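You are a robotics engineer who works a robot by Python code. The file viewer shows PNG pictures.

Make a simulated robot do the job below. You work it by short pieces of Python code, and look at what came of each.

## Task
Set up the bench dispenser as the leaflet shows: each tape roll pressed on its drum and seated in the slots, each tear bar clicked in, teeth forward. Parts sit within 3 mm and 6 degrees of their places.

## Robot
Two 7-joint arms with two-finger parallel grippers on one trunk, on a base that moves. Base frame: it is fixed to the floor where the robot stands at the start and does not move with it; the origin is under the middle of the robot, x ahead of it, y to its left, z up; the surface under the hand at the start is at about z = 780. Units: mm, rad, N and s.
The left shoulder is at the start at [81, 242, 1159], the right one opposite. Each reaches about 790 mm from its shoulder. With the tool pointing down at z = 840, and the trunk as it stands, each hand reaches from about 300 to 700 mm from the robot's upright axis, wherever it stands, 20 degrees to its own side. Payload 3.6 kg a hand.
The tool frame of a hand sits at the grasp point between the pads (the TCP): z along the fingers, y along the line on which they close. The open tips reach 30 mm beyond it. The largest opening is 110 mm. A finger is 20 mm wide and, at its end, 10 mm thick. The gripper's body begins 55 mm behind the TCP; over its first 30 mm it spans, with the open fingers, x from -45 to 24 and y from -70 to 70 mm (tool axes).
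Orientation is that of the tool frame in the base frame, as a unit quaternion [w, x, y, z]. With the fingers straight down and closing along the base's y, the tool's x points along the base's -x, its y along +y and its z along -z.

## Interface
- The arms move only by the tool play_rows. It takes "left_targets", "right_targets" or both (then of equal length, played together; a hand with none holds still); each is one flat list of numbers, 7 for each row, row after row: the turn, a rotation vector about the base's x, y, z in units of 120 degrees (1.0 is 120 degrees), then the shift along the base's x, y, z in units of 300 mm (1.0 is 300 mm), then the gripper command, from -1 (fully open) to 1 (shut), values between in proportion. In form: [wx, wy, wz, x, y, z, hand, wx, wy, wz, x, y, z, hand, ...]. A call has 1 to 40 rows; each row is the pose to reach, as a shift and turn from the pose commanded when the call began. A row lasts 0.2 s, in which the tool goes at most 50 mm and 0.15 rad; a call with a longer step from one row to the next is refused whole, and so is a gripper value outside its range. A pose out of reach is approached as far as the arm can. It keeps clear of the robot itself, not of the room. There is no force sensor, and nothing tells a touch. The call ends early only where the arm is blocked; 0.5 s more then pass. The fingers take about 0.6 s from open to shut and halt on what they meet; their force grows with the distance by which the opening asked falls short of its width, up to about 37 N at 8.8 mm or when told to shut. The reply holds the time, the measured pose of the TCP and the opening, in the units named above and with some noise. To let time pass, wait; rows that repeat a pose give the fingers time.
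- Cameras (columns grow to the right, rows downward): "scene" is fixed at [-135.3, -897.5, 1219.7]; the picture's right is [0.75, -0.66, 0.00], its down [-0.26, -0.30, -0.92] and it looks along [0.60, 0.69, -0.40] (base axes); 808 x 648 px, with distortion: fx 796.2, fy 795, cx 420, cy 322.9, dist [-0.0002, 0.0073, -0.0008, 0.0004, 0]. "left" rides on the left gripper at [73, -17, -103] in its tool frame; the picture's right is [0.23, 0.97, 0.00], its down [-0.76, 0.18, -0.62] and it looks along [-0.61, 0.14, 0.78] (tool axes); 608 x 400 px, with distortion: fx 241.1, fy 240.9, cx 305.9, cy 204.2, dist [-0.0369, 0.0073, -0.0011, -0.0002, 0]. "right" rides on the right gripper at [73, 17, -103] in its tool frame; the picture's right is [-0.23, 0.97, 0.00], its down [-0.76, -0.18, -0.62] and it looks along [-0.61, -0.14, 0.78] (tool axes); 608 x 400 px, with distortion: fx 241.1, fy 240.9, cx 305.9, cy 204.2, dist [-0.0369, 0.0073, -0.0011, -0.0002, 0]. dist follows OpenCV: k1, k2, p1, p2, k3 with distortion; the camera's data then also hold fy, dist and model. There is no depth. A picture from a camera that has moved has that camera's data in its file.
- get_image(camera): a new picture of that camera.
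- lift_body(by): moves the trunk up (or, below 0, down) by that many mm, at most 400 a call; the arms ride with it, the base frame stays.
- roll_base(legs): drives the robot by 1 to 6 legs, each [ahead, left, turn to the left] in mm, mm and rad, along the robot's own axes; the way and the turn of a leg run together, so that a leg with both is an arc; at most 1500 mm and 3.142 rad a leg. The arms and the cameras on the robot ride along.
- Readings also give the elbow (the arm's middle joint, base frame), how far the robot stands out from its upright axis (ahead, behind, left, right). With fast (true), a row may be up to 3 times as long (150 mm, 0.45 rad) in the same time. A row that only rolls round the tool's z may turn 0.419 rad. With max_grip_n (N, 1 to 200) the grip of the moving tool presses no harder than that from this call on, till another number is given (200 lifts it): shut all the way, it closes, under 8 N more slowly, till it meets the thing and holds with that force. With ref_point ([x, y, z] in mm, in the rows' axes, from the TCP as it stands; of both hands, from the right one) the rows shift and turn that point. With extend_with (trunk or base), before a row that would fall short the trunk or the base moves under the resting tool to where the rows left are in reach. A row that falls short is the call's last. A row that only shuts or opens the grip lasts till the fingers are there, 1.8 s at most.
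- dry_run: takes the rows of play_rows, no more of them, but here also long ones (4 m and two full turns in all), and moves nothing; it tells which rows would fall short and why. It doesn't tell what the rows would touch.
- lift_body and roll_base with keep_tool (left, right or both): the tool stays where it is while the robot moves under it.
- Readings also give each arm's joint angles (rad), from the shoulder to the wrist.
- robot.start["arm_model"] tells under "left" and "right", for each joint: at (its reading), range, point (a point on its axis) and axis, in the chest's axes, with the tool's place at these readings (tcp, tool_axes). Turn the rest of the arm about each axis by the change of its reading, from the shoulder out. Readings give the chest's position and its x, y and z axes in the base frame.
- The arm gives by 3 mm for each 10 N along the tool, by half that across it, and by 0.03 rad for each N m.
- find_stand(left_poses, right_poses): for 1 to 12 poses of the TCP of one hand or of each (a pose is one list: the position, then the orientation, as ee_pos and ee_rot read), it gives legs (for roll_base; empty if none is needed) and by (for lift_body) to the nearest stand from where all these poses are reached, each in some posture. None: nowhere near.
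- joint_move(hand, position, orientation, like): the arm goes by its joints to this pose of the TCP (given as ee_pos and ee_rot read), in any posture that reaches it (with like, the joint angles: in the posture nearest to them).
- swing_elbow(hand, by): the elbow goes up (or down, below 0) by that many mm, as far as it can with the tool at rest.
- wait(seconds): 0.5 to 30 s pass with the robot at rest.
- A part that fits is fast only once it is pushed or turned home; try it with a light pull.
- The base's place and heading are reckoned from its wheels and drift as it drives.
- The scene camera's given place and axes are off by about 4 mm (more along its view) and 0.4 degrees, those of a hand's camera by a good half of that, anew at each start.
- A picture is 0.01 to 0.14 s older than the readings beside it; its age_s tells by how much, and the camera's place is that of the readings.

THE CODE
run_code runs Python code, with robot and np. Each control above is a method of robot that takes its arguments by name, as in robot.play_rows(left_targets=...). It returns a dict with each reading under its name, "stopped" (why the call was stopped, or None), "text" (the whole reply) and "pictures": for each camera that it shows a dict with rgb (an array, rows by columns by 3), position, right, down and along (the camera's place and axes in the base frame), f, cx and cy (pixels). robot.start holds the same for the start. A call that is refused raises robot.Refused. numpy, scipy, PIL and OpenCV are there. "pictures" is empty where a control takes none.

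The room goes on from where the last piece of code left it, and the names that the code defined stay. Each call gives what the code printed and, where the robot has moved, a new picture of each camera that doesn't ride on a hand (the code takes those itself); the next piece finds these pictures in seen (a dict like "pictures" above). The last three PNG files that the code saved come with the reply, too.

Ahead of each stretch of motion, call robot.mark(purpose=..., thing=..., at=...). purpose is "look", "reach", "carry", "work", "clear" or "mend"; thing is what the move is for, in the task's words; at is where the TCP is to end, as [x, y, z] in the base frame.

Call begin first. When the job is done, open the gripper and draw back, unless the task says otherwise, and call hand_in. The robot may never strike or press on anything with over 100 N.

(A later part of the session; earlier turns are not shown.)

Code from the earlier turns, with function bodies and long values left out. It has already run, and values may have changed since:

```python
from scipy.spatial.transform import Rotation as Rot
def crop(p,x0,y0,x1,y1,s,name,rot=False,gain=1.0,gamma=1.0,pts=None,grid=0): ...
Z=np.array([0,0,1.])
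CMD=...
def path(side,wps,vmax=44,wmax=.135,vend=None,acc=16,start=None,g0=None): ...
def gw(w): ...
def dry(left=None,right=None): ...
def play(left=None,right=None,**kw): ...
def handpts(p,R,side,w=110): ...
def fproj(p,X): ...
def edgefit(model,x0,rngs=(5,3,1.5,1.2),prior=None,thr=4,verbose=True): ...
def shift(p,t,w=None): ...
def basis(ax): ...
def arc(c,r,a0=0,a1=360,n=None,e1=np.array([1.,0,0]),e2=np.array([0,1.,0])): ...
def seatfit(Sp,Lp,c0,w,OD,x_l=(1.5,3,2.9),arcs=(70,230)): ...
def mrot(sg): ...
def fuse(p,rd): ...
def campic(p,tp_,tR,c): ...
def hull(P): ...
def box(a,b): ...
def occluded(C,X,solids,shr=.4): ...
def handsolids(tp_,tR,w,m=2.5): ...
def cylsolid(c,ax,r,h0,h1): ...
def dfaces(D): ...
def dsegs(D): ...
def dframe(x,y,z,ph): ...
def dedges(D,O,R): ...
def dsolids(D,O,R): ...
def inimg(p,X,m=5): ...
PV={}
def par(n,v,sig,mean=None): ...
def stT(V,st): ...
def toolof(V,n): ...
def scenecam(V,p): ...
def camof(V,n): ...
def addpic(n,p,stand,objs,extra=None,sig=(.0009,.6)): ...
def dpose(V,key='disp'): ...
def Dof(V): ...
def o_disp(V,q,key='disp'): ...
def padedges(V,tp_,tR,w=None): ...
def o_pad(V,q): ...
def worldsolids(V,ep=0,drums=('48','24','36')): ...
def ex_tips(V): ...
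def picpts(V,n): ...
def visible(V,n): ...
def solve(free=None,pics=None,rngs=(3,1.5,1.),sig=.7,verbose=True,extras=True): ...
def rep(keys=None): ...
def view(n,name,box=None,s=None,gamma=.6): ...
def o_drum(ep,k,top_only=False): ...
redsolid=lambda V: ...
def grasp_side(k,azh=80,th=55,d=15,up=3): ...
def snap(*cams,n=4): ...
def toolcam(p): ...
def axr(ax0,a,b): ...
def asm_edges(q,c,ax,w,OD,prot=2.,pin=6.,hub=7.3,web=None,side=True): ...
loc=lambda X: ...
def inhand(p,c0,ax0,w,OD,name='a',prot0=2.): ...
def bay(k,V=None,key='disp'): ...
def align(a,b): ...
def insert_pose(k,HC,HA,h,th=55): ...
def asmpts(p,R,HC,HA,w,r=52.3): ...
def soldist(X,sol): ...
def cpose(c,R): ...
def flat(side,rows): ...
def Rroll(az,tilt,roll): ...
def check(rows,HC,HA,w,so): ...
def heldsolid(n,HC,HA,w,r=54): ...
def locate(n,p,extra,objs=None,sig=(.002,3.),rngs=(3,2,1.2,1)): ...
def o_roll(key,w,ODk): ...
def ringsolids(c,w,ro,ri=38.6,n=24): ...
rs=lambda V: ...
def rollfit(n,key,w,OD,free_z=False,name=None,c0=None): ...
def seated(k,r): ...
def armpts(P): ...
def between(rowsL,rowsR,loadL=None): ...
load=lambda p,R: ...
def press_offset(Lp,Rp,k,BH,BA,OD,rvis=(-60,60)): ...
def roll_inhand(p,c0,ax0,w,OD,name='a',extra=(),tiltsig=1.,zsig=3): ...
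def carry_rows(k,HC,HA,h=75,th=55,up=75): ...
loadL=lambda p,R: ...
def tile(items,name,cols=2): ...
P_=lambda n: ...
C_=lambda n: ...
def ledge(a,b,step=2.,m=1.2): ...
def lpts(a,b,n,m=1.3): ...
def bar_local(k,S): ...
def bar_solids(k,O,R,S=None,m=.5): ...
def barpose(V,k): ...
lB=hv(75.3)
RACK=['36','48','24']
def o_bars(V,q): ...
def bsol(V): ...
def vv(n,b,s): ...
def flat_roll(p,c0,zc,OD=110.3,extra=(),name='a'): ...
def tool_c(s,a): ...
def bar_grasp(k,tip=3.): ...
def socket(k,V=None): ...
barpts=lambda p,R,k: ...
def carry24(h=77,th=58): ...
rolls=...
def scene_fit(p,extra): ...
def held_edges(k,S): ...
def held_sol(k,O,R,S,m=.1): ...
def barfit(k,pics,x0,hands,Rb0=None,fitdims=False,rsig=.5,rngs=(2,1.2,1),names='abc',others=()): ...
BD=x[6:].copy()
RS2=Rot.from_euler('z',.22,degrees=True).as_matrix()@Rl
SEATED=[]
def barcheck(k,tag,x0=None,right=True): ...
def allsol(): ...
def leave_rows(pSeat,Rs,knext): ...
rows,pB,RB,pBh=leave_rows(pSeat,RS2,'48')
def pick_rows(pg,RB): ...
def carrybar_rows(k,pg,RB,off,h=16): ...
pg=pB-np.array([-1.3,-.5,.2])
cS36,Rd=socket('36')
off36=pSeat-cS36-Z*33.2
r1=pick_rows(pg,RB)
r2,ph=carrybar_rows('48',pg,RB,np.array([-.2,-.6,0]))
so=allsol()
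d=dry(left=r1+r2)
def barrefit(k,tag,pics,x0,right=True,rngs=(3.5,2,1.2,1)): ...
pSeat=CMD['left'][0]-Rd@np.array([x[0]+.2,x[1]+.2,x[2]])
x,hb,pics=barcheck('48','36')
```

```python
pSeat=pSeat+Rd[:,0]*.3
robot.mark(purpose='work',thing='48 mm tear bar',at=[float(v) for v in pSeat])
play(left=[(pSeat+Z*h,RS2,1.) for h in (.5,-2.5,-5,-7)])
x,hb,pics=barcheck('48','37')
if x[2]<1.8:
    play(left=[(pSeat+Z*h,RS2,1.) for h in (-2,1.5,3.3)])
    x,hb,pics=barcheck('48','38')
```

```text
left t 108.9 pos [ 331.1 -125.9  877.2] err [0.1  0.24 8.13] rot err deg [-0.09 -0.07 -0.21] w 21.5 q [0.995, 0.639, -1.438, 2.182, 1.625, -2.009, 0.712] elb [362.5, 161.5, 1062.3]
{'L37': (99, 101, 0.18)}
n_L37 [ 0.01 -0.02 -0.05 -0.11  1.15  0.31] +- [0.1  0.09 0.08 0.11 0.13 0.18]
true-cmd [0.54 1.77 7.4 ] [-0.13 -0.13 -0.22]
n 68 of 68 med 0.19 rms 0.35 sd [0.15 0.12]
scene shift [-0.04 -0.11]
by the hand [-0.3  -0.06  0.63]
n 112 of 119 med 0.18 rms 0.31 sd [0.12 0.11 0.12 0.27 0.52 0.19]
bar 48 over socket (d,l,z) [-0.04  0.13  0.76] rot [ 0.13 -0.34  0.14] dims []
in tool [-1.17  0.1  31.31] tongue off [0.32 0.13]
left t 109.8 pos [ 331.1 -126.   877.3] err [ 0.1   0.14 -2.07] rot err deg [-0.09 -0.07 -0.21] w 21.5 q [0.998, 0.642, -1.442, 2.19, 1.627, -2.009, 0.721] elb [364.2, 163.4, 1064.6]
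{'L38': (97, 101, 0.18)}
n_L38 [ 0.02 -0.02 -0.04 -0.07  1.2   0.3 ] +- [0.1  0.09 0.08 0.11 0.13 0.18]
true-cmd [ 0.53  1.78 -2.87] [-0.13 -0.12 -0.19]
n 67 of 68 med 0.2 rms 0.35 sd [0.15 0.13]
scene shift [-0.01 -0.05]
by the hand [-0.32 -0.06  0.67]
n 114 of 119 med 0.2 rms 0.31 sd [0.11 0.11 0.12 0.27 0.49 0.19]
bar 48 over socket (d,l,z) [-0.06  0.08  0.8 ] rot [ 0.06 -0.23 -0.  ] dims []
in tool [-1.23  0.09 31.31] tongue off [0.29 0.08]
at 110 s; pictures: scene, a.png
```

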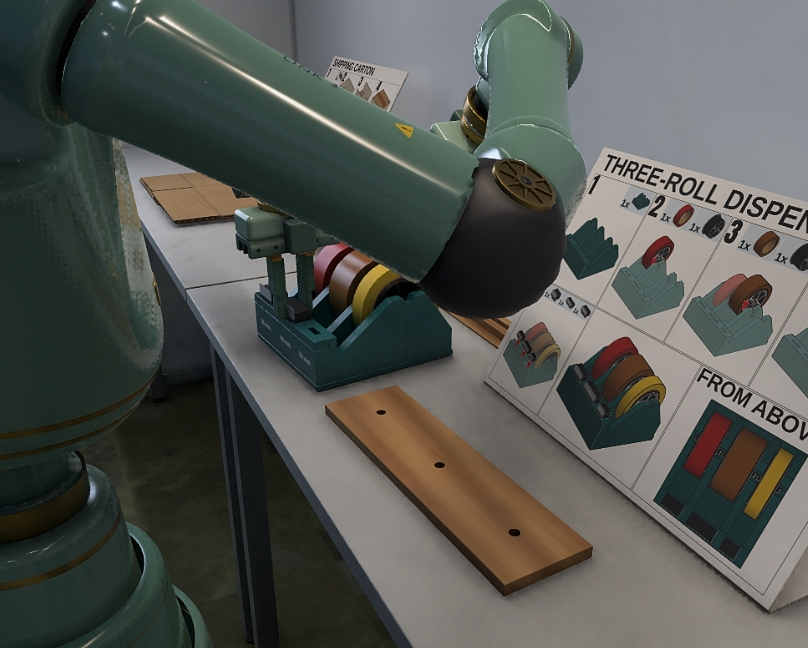

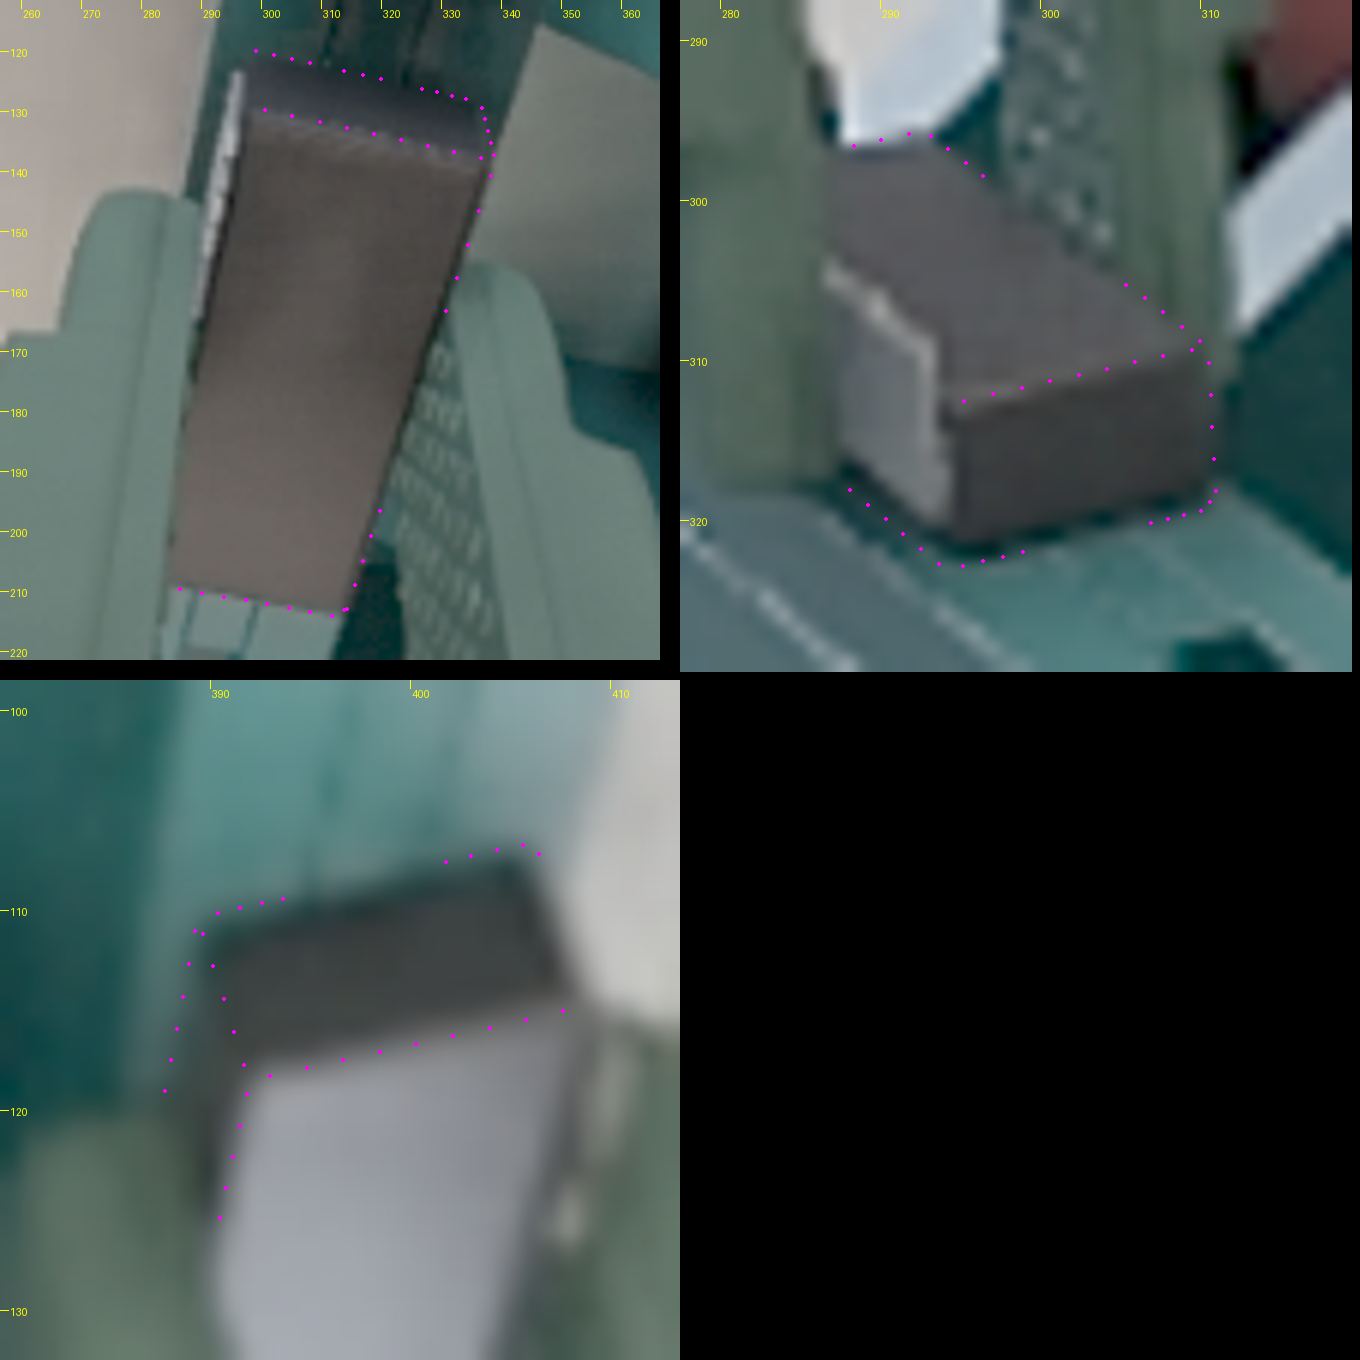

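```python
SEATED.append('48')
rows,pB,RB,pBh=leave_rows(pSeat,RS2,'24')
rows=[(pSeat+Z*1.2,RS2,gw(34))]+path('left',[(pSeat+Z*48,RS2,gw(38)),(np.array([398,-120,975.]),RS2,gw(40)),(np.array([565,-110,965.]),RB,gw(42)),(pBh+Z*30,RB,gw(42)),(pBh,RB,gw(42))],start=(pSeat+Z*1.2,RS2),g0=gw(34),vend=10,acc=10)
so=allsol()
print(len(rows),[round(float(soldist(handpts(p,R,'left',55*(1-g)),so))) for p,R,g in rows],min(between(rows,[(*CMD['right'],-1.)])))
d=dry(left=rows);print(d)
if d.startswith('every'):
    robot.mark(purpose='clear',thing='48 mm tear bar',at=[float(v) for v in pSeat+Z*1.2])
    play(left=[rows[0]]*2)
    robot.mark(purpose='reach',thing='24 mm tear bar',at=[float(v) for v in pB])
    play(left=rows[1:])
    L39,S12=snap('left','scene')
    addpic('L39',L39,'C',[o_bars],bsol,sig=(.002,2.));solve(free=['n_L39'],pics=['L39'],rngs=(4,2,1.2,1),extras=False);rep(['n_L39'])
    tp_,tR=toolof(PV,'L39');print('true-cmd',tp_-pBh,np.degrees(Rot.from_matrix(tR@RB.T).as_rotvec()))
    view('L39','a',box=(230,60,390,240));crop(S12,235,235,345,345,10,'b',gamma=.55,grid=10)
```

```text
14 [3, 5, 14, 34, 31, 38, 37, 35, 50, 64, 71, 77, 70, 64] 94
every row is in reach
left t 110.6 pos [ 331.2 -127.5  877.7] err [ 0.2  -1.36  0.43] rot err deg [-0.16  0.01 -0.21] w 34.9 q [1.0, 0.639, -1.442, 2.187, 1.63, -2.009, 0.721] elb [366.2, 160.0, 1065.6]
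left t 113.6 pos [ 620.5 -107.1  864.5] err [ 1.9  -0.15  0.08] rot err deg [-0.05  0.25 -0.45] w 41.8 q [1.143, 0.374, -1.061, 0.974, 1.583, -1.834, -0.482] elb [395.6, 76.3, 1086.0]
{'L39': (55, 56, 0.21)}
n_L39 [ 0.    0.01 -0.03 -1.02  1.32 -0.15] +- [0.11 0.11 0.11 0.16 0.44 0.94]
true-cmd [ 0.87  1.18 -0.37] [-0.06  0.28 -0.37]
at 114 s; pictures: scene, a.png, b.png
```

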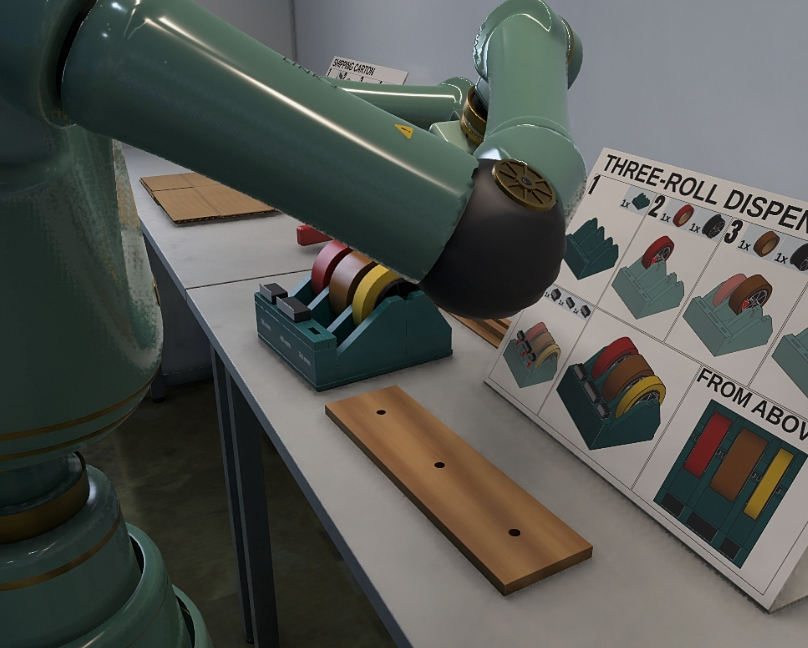

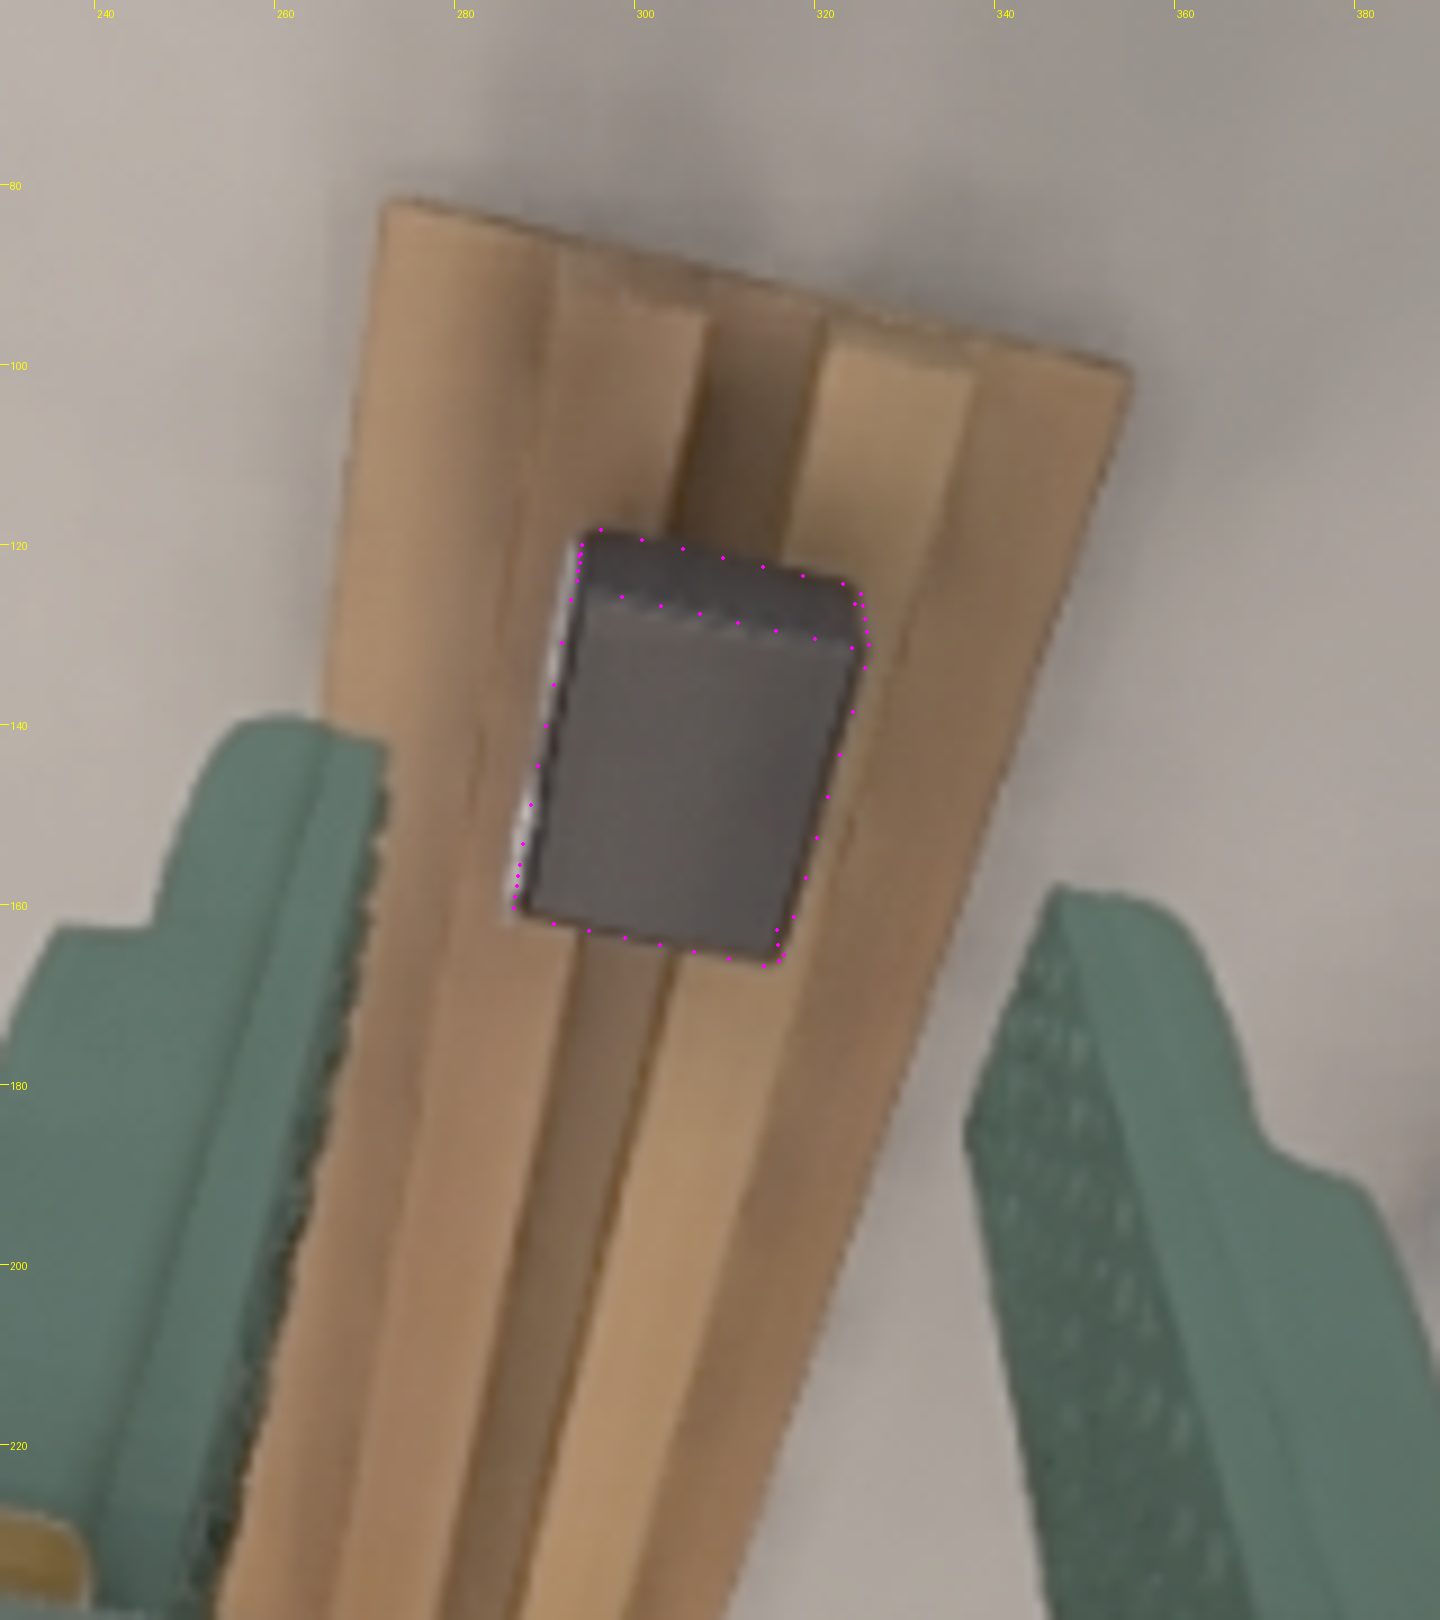

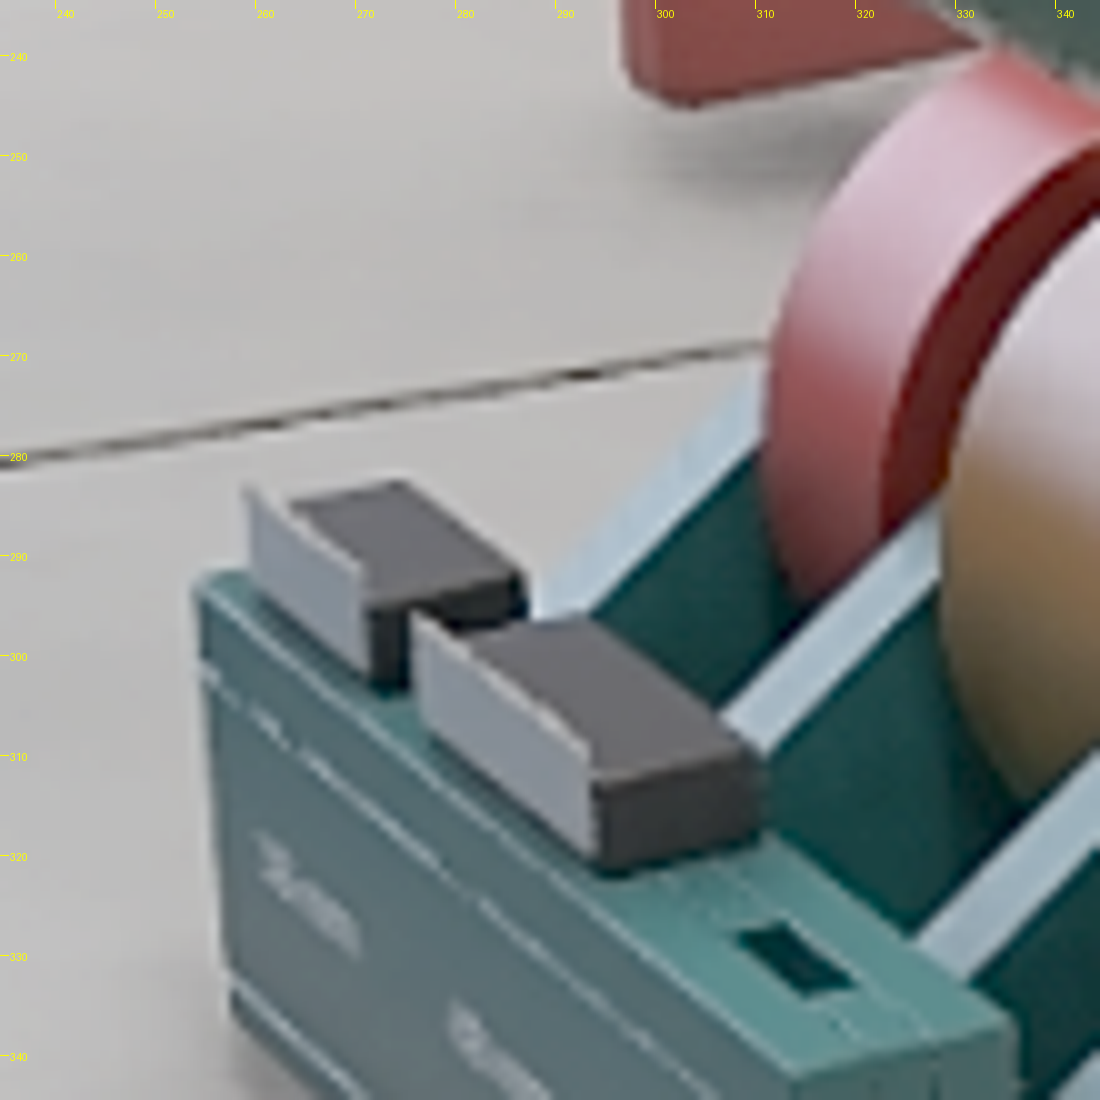

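```python
pg=pB-np.array([.8,1.2,-.5])-lB*.5
cS,Rd=socket('24');ph=cS+Z*(32.5+17)+np.array([-.7,-1.2,0])
r1=pick_rows(pg,RB)
r2=path('left',[(pg+Z*60,RB,1.),(np.array([575,-112,978.]),RB,1.),(np.array([398,-135,985.]),RS2,1.),(ph+Z*48+Rd@[4,6,0],RS2,1.),(ph,RS2,1.)],start=(pg,RB),g0=1.,vend=7,acc=14)
so=allsol();bt=between(r2+[(ph-Z*24,RS2,1.)],[(*CMD['right'],-1.)])
print(len(r2),[round(float(soldist(np.vstack([handpts(p,R,'left',22),barpts(p,R,'24')]),so))) for p,R,g in r2],bt)
d=dry(left=r1+r2);print(d)
if d.startswith('every') and min(bt)>35:
    robot.mark(purpose='reach',thing='24 mm tear bar',at=[float(v) for v in pg])
    r=play(left=r1)
    if 19.5<r['left_gripper_width']<23 and not r['stopped']:
        robot.mark(purpose='carry',thing='24 mm tear bar',at=[float(v) for v in ph])
        play(left=r2);RACK.remove('24')
        HB=np.array([-.6,.15,32.4])
        x,hb,pics=barcheck('24','40')
        x,hb=barrefit('24','40',pics,x[:3])
```

```text
15 [54, 66, 84, 83, 79, 52, 34, 33, 37, 37, 44, 26, 16, 11, 4] [173, 170, 165, 159, 158, 146, 133, 128, 114, 87, 63, 47, 41, 41, 42, 39]
every row is in reach
left t 115.9 pos [ 616.9 -109.4  828.3] err [-0.77 -0.77 -0.62] rot err deg [-0.02 -0.16 -0.04] w 21.6 q [1.103, 0.328, -1.068, 0.878, 1.497, -1.716, -0.564] elb [390.5, 63.5, 1075.2]
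left t 119.3 pos [ 322.6 -182.   894.1] err [0.1  0.17 0.21] rot err deg [-0.24  0.1  -0.21] w 21.6 q [1.087, 0.452, -1.471, 2.101, 1.728, -2.075, 0.857] elb [385.3, 99.7, 1065.9]
{'L40': (104, 116, 0.2)}
n_L40 [ 0.02  0.02  0.01 -0.09  1.88 -0.01] +- [0.1  0.09 0.08 0.13 0.17 0.22]
true-cmd [-0.45  1.99  0.16] [-0.24  0.13 -0.11]
n 52 of 55 med 0.25 rms 0.37 sd [0.21 0.23]
scene shift [-0.09  0.51]
by the hand [-1.16 -0.14 17.26]
n 111 of 150 med 0.24 rms 0.41 sd [0.12 0.15 0.11 0.51 0.64 0.42]
bar 24 over socket (d,l,z) [-1.57  0.15 18.21] rot [-1.62  1.1  -0.44] dims []
in tool [-0.31 -0.26 31.45] tongue off [-1.21  0.15]
n 52 of 55 med 0.25 rms 0.37 sd [0.21 0.23]
scene shift [-0.09  0.51]
n 122 of 141 med 0.34 rms 0.48 sd [0.08 0.13 0.11 0.47 0.5  0.46]
bar 24 over socket (d,l,z) [-1.34  2.7  16.64] rot [3.48 2.49 0.87] dims []
in tool [ 2.24 -0.03 33.01] tongue off [-0.99  2.7 ]
at 119 s; pictures: scene, a.png
```

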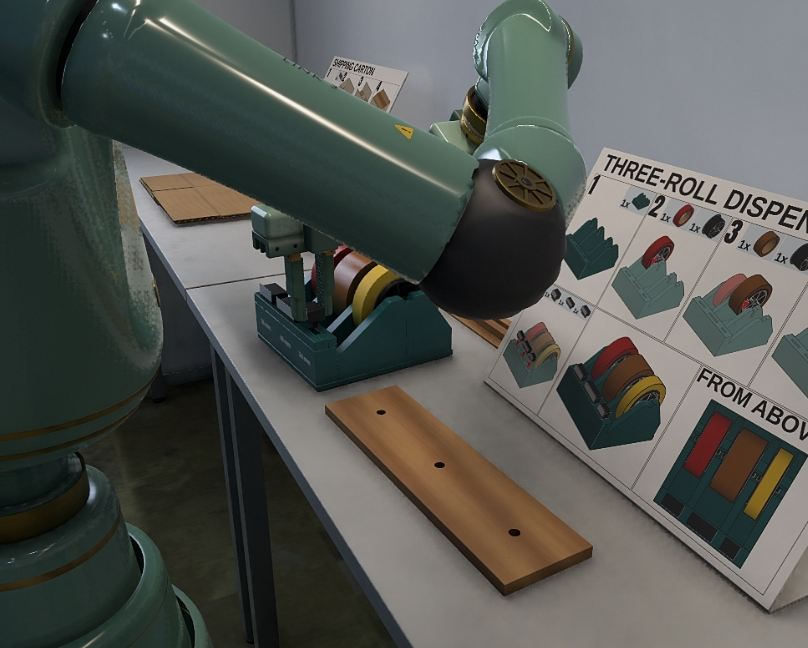

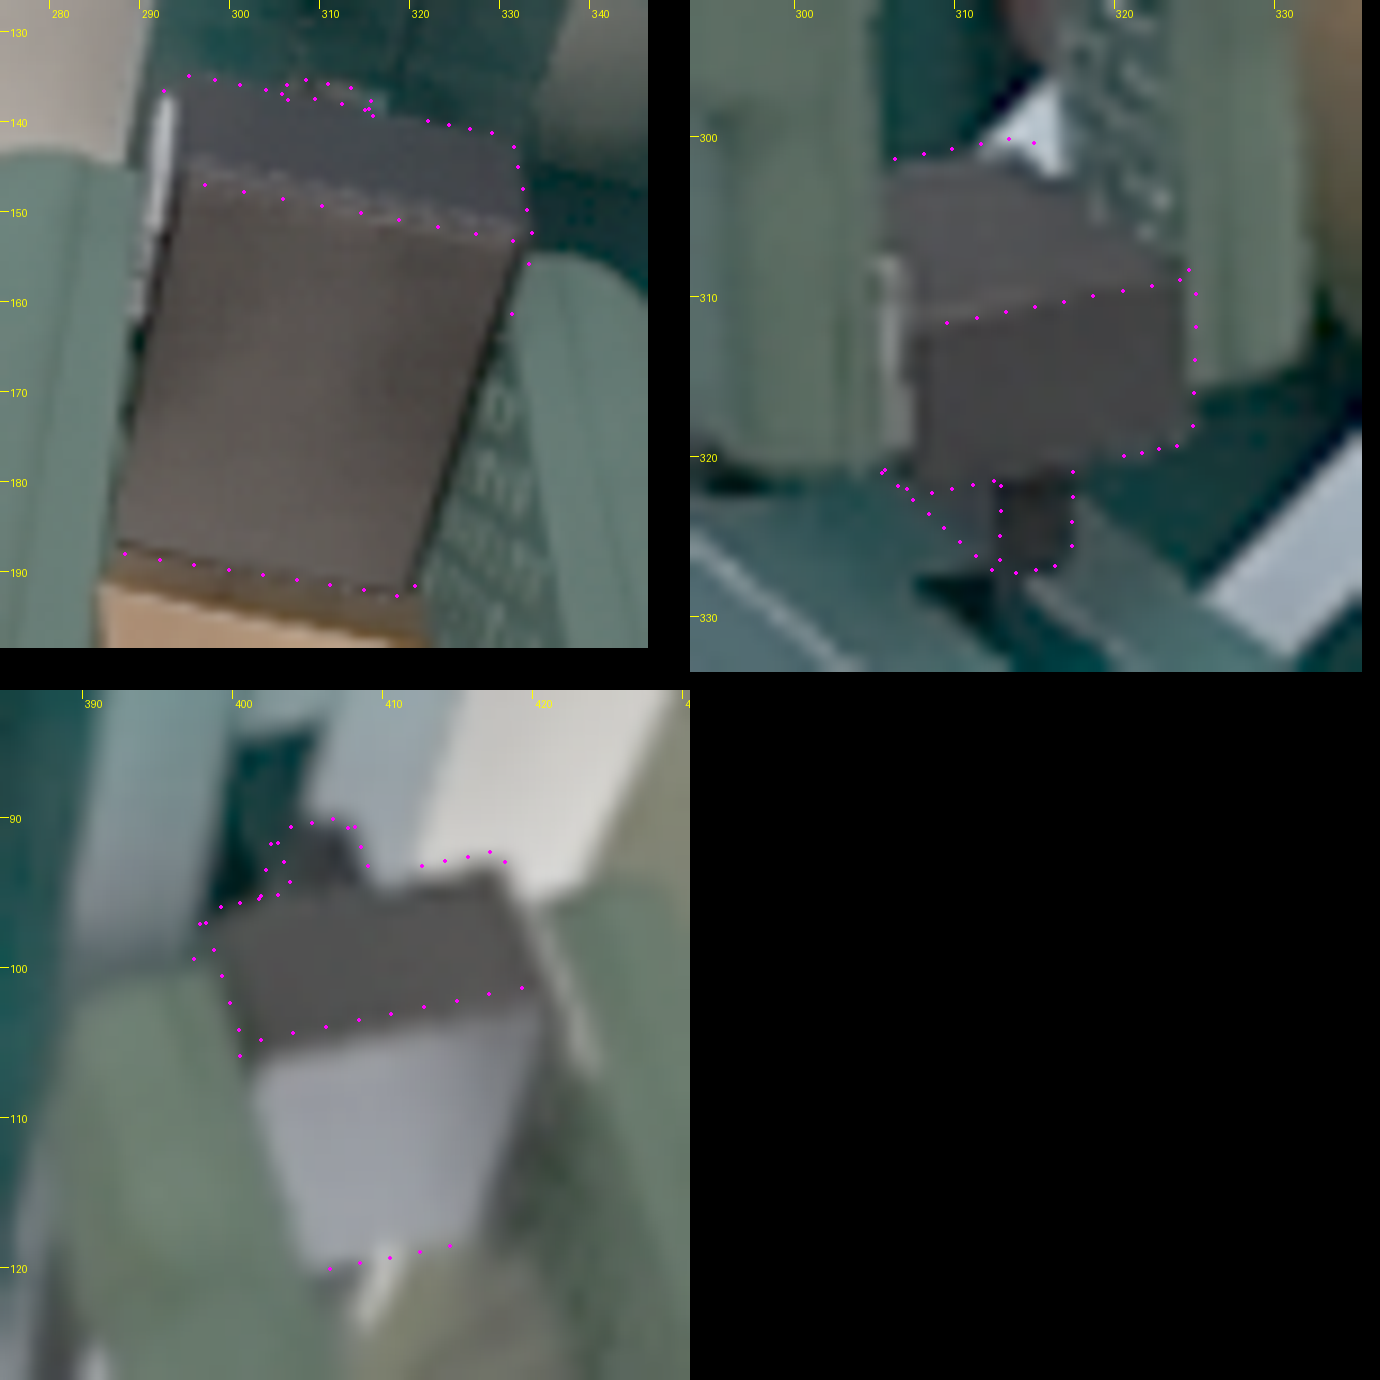

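```python
Lp,Rp,Sp=pics;oth=[s for kk in SEATED for s in held_sol(kk,*socket(kk),BD)]
tp_,tR=toolof(PV,'L40');hl=handsolids(tp_,tR,Lp['w'],.3)
q0=scenecam(PV,Sp);qS=shift(q0,q0['right']*0.+q0['down']*-.07)
solve(free=['n_R40'],pics=['R40'],rngs=(3,1.5,1),extras=False);rep(['n_R40','n_R38','n_R36'])
Rb0=tR@np.array([[0,1,0],[1,0,0],[0,0,-1.]])
for l0 in (1.0,2.6,1.8):
    x,(Ob,Rbar)=barfit('24',[camof(PV,'L40'),qS,camof(PV,'R40')],np.array([-1.3,l0,17.6]),hl,Rb0,others=oth,rsig=.12,rngs=(1.5,1.2,1));print(tR.T@(Ob-tp_))
view('L40','b',box=(260,20,560,270));view('R40','c',box=(240,20,450,170))
```

```text
{'R40': (199, 208, 0.17)}
n_R40 [-0.02  0.   -0.01 -0.36 -0.14  0.23] +- [0.09 0.09 0.09 0.39 0.47 0.37]
n_R38 [-0.01  0.03  0.   -0.06  0.14  0.37] +- [0.08 0.09 0.09 0.39 0.45 0.35]
n_R36 [ 0.03  0.03  0.03 -0.56  0.34  0.1 ] +- [0.09 0.09 0.09 0.39 0.46 0.35]
n 119 of 149 med 0.3 rms 0.42 sd [0.1  0.09 0.11 0.17 0.16 0.16]
bar 24 over socket (d,l,z) [-2.1   1.29 17.68] rot [-0.3   0.1   0.14] dims []
[ 0.83 -0.78 31.98]
n 131 of 139 med 0.34 rms 0.47 sd [0.11 0.11 0.11 0.24 0.17 0.19]
bar 24 over socket (d,l,z) [-1.23  2.79 16.49] rot [-0.16  0.14  0.05] dims []
[ 2.33  0.09 33.15]
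n 125 of 145 med 0.24 rms 0.96 sd [0.09 0.1  0.09 0.42 0.17 0.4 ]
bar 24 over socket (d,l,z) [-1.32  2.29 16.91] rot [ 1.65  0.06 -3.32] dims []
[ 1.83 -0.   32.74]
at 119 s; pictures: a.png, b.png, c.png
```

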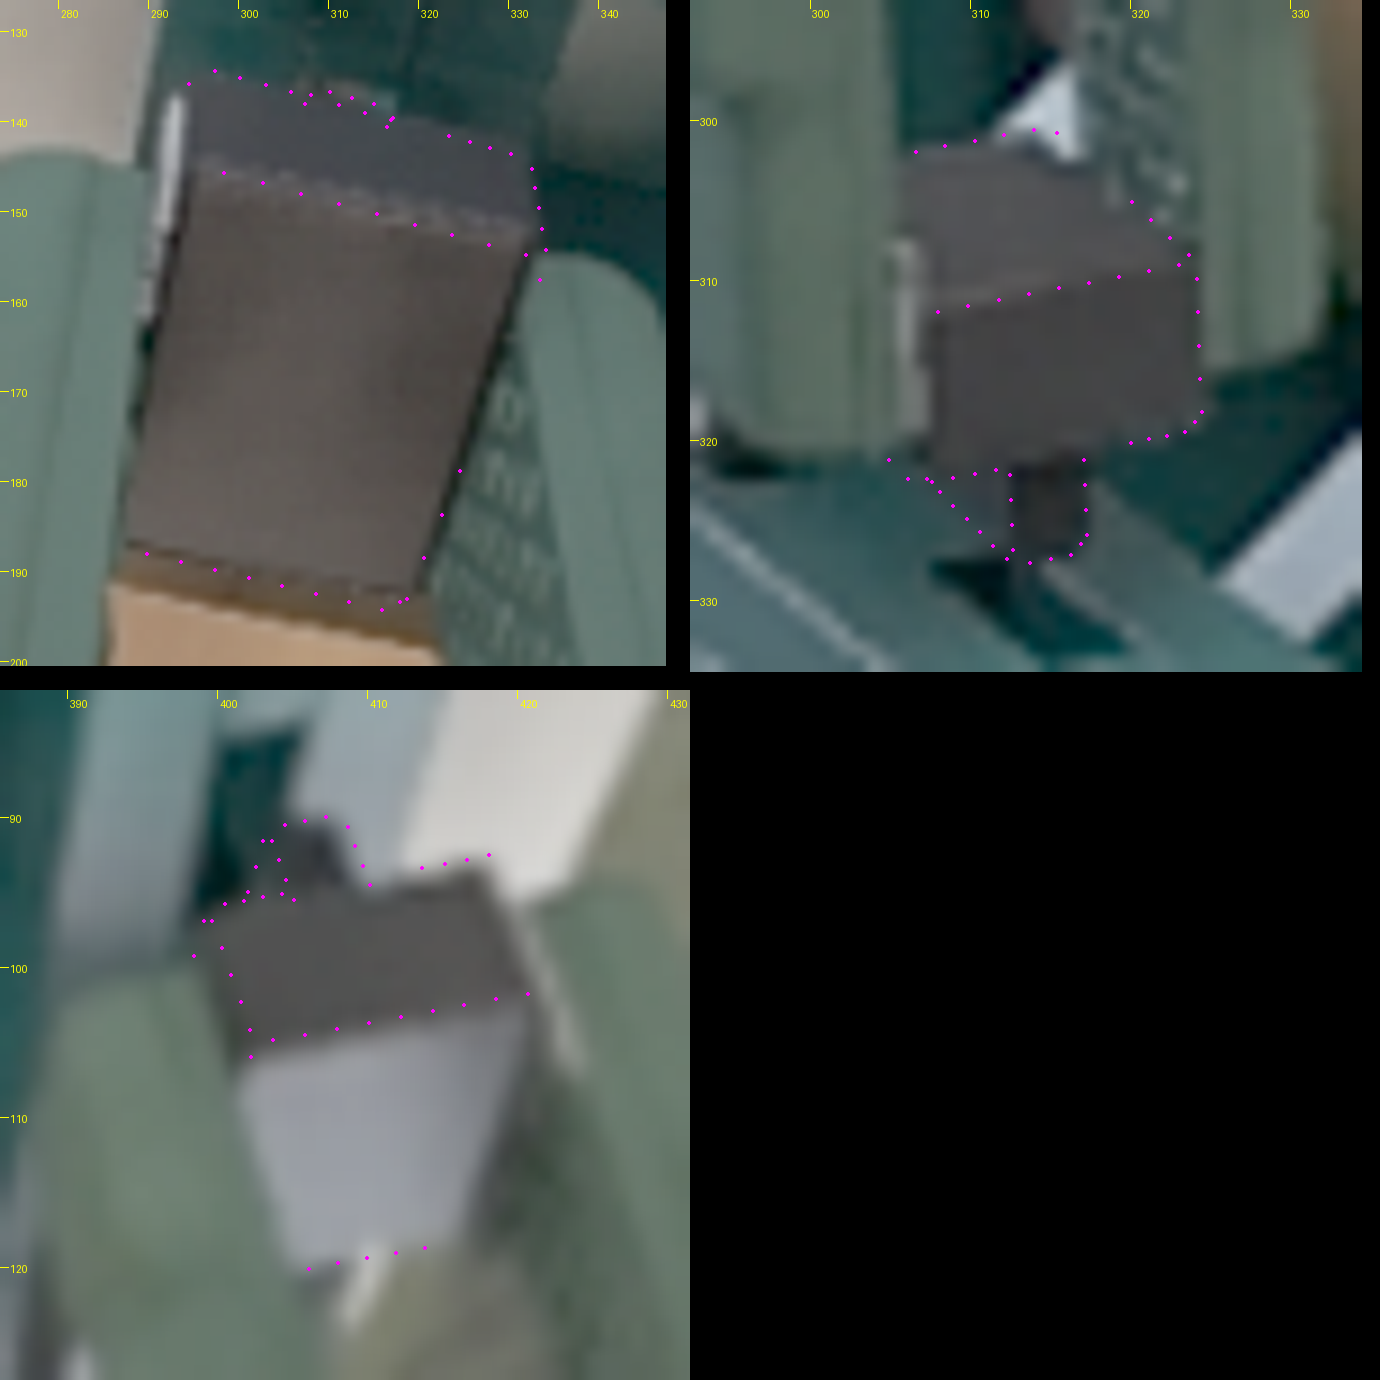

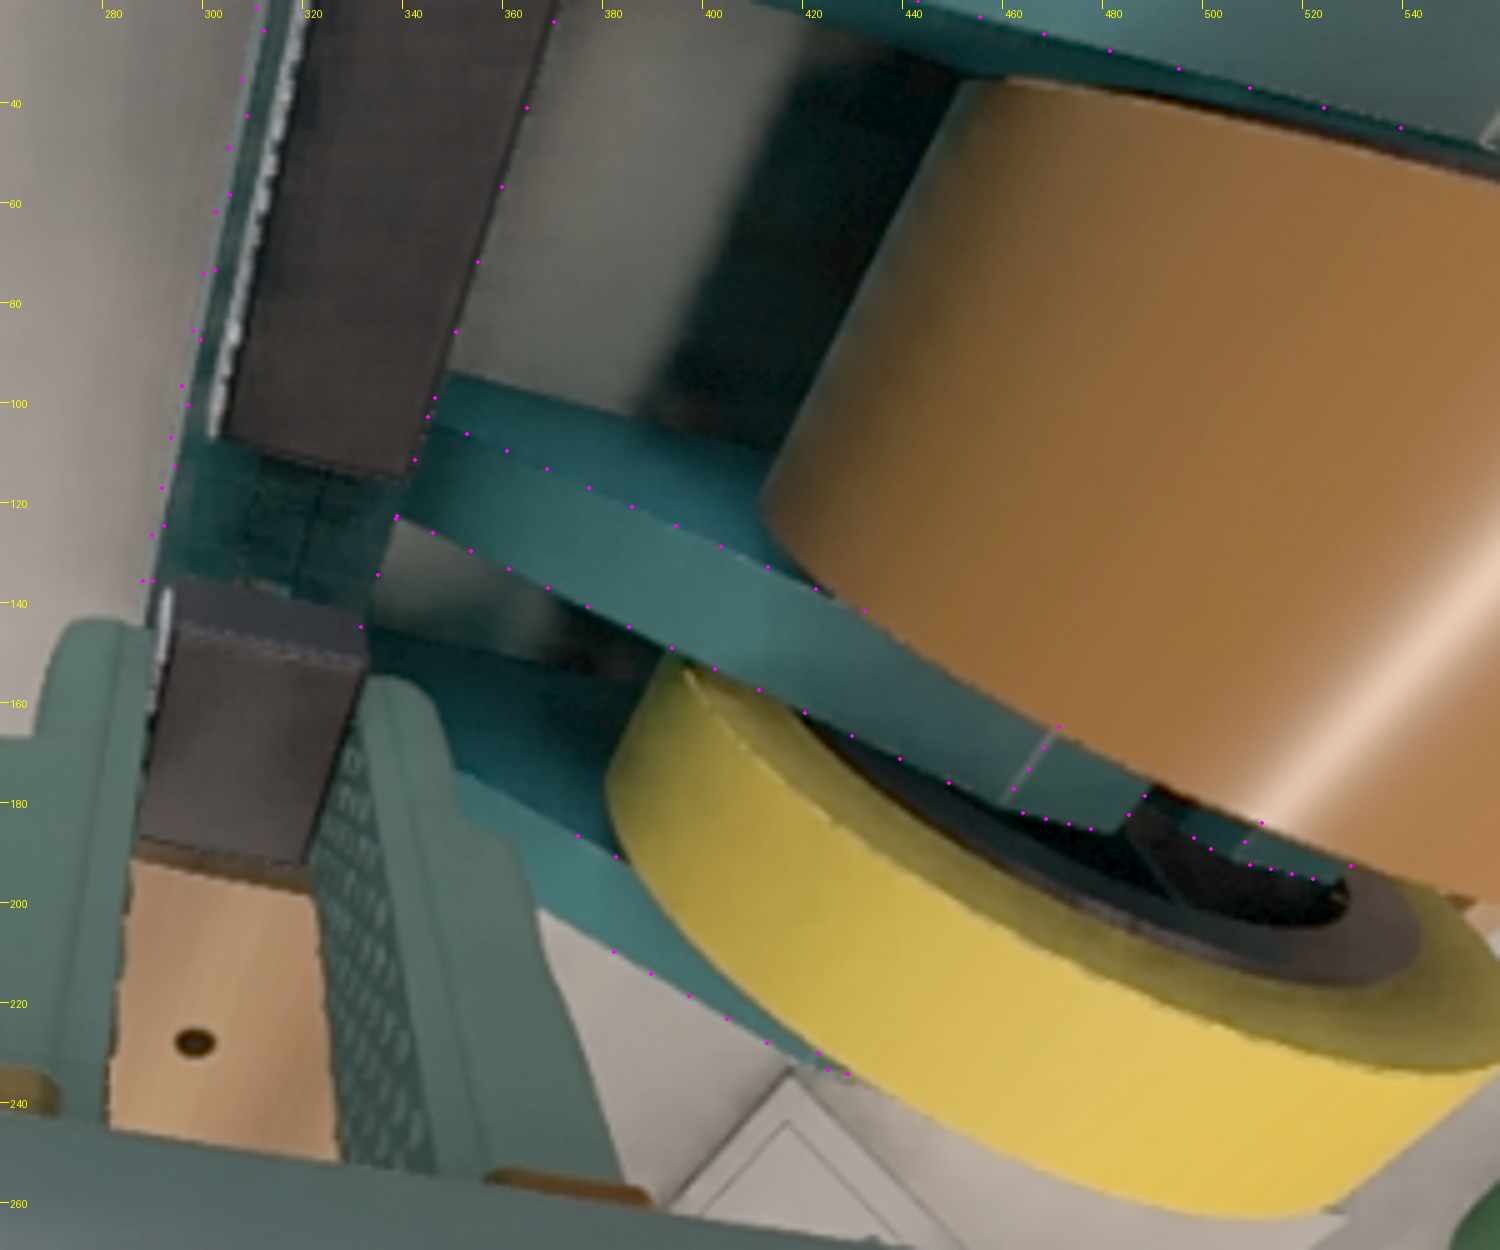

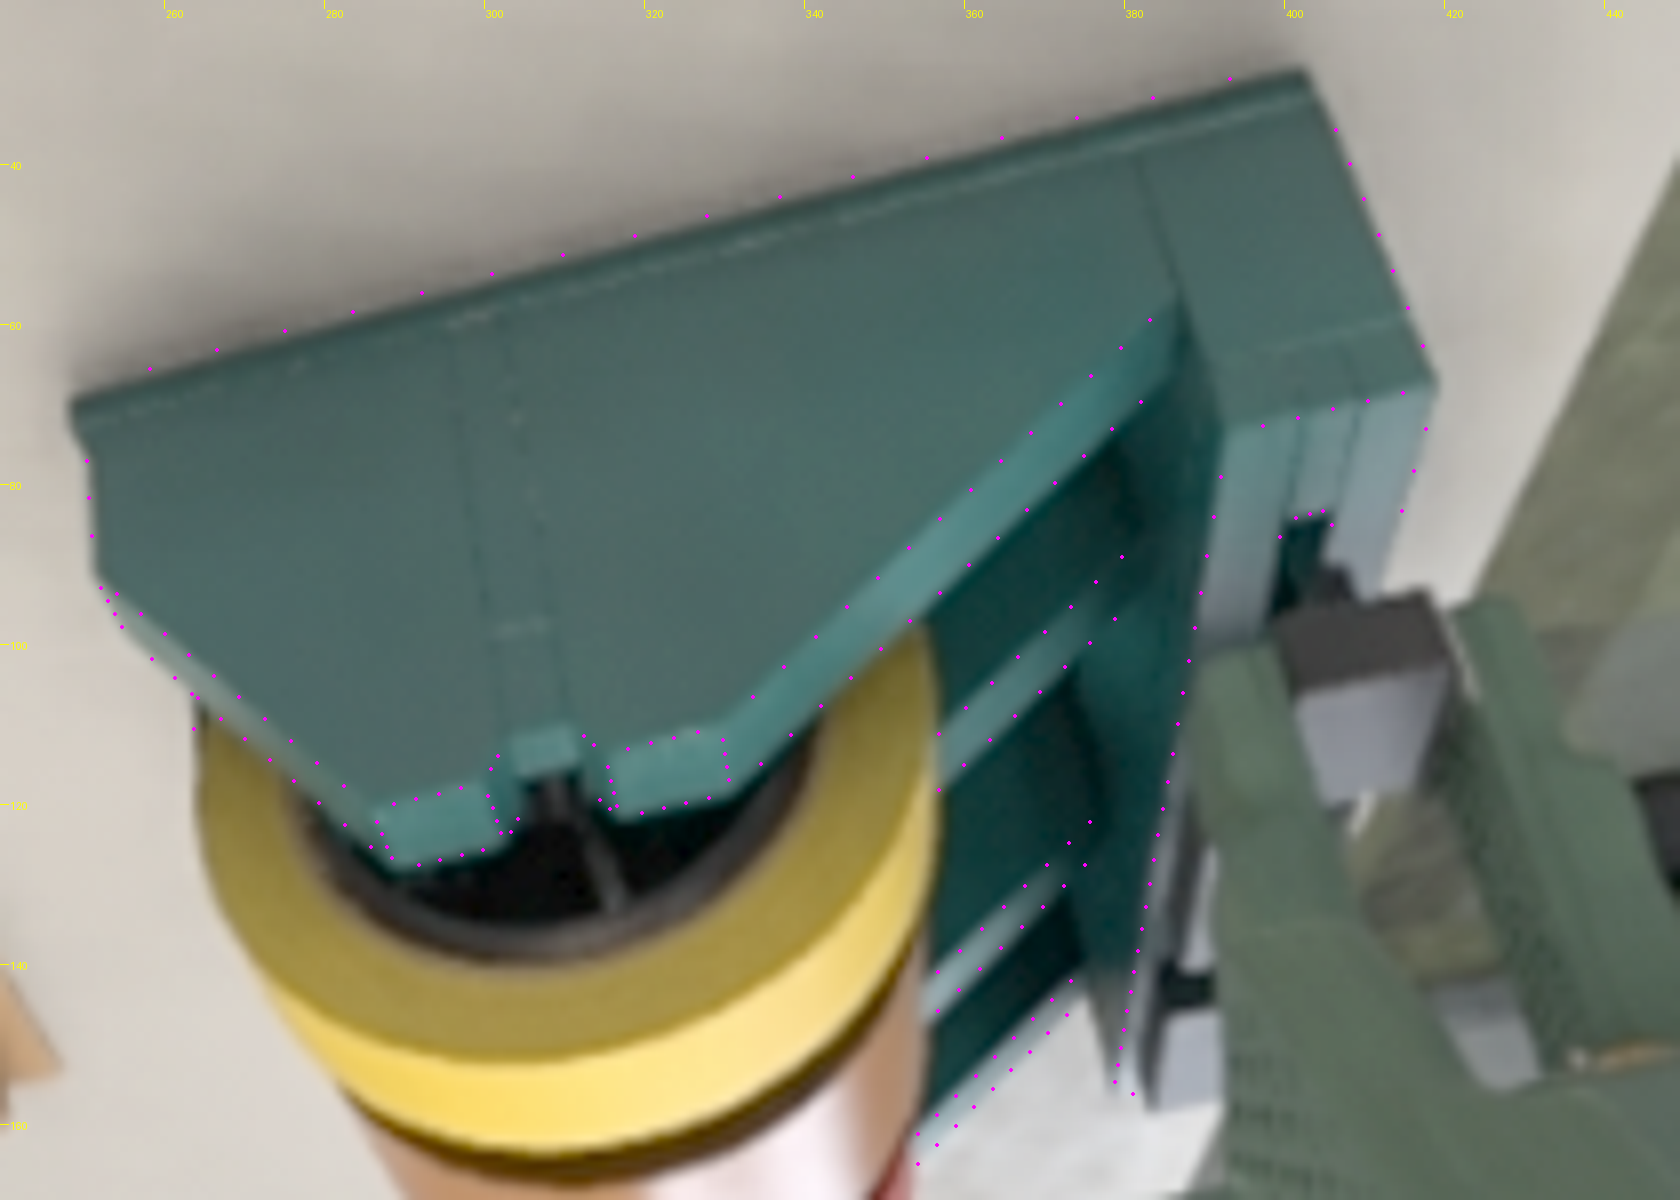

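```python
def barpos(k,cams,x0,hl,Rb0,rngs=(1.2,1,1),name=None):
    cS,Rd=socket(k);oth=[s for kk in SEATED if kk!=k for s in held_sol(kk,*socket(kk),BD)]
    Xl,Tl=held_edges(k,BD);gen=lambda x:(cS+Rd@x+Xl@Rb0.T,Tl@Rb0.T);x=np.array(x0,float)
    so=held_sol(k,cS+Rd@x,Rb0,BD)+worldsolids(PV,1,())+rolls()+oth
    X,T_=gen(x);vis=[inimg(q,X)&~occluded(q['position'],X,so+hl+(handsolids(q['tp'],q['tR'],110,2) if q['cam']=='right' else []),.3) for q in cams]
    def m(x):
        X,T_=gen(x);return [(q,X[v],T_[v]) for q,v in zip(cams,vis) if v.any()]
    x=edgefit(m,x,rngs=rngs,thr=3);print(k,'from',x0,'->',x)
    if name:
        items=[]
        for q,X,_ in m(x):
            uv=fproj(q,X);c=(uv.min(0)+uv.max(0))/2;r=int(max(uv.max(0)-uv.min(0))/2+8);s=700//(2*r)
            items.append((q,(int(c[0])-r,int(c[1])-r,int(c[0])+r,int(c[1])+r),s,uv,.5))
        tile(items,name)
    return x
cams=[camof(PV,'L40'),qS,camof(PV,'R40')]
for x0 in ([-1.3,2.5,17.3],[-1.3,4,17],[-1.3,3,16.5],[-1.3,3.2,17.2]):
    x=barpos('24',cams,x0,hl,Rb0,name='a')
print('in tool',tR.T@(cS+Rd@x-tp_))
```

```text
n 120 of 138 med 0.35 rms 0.45 sd [0.1  0.09 0.12]
24 from [-1.3, 2.5, 17.3] -> [-1.22  2.62 16.67]
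n 113 of 134 med 0.34 rms 0.46 sd [0.12 0.1  0.11]
24 from [-1.3, 4, 17] -> [-1.25  2.95 16.37]
n 119 of 136 med 0.36 rms 0.47 sd [0.11 0.08 0.11]
24 from [-1.3, 3, 16.5] -> [-1.24  2.75 16.46]
n 122 of 135 med 0.37 rms 0.49 sd [0.11 0.08 0.11]
24 from [-1.3, 3.2, 17.2] -> [-1.23  2.75 16.49]
in tool [ 2.3   0.09 33.15]
at 119 s; pictures: a.png
```

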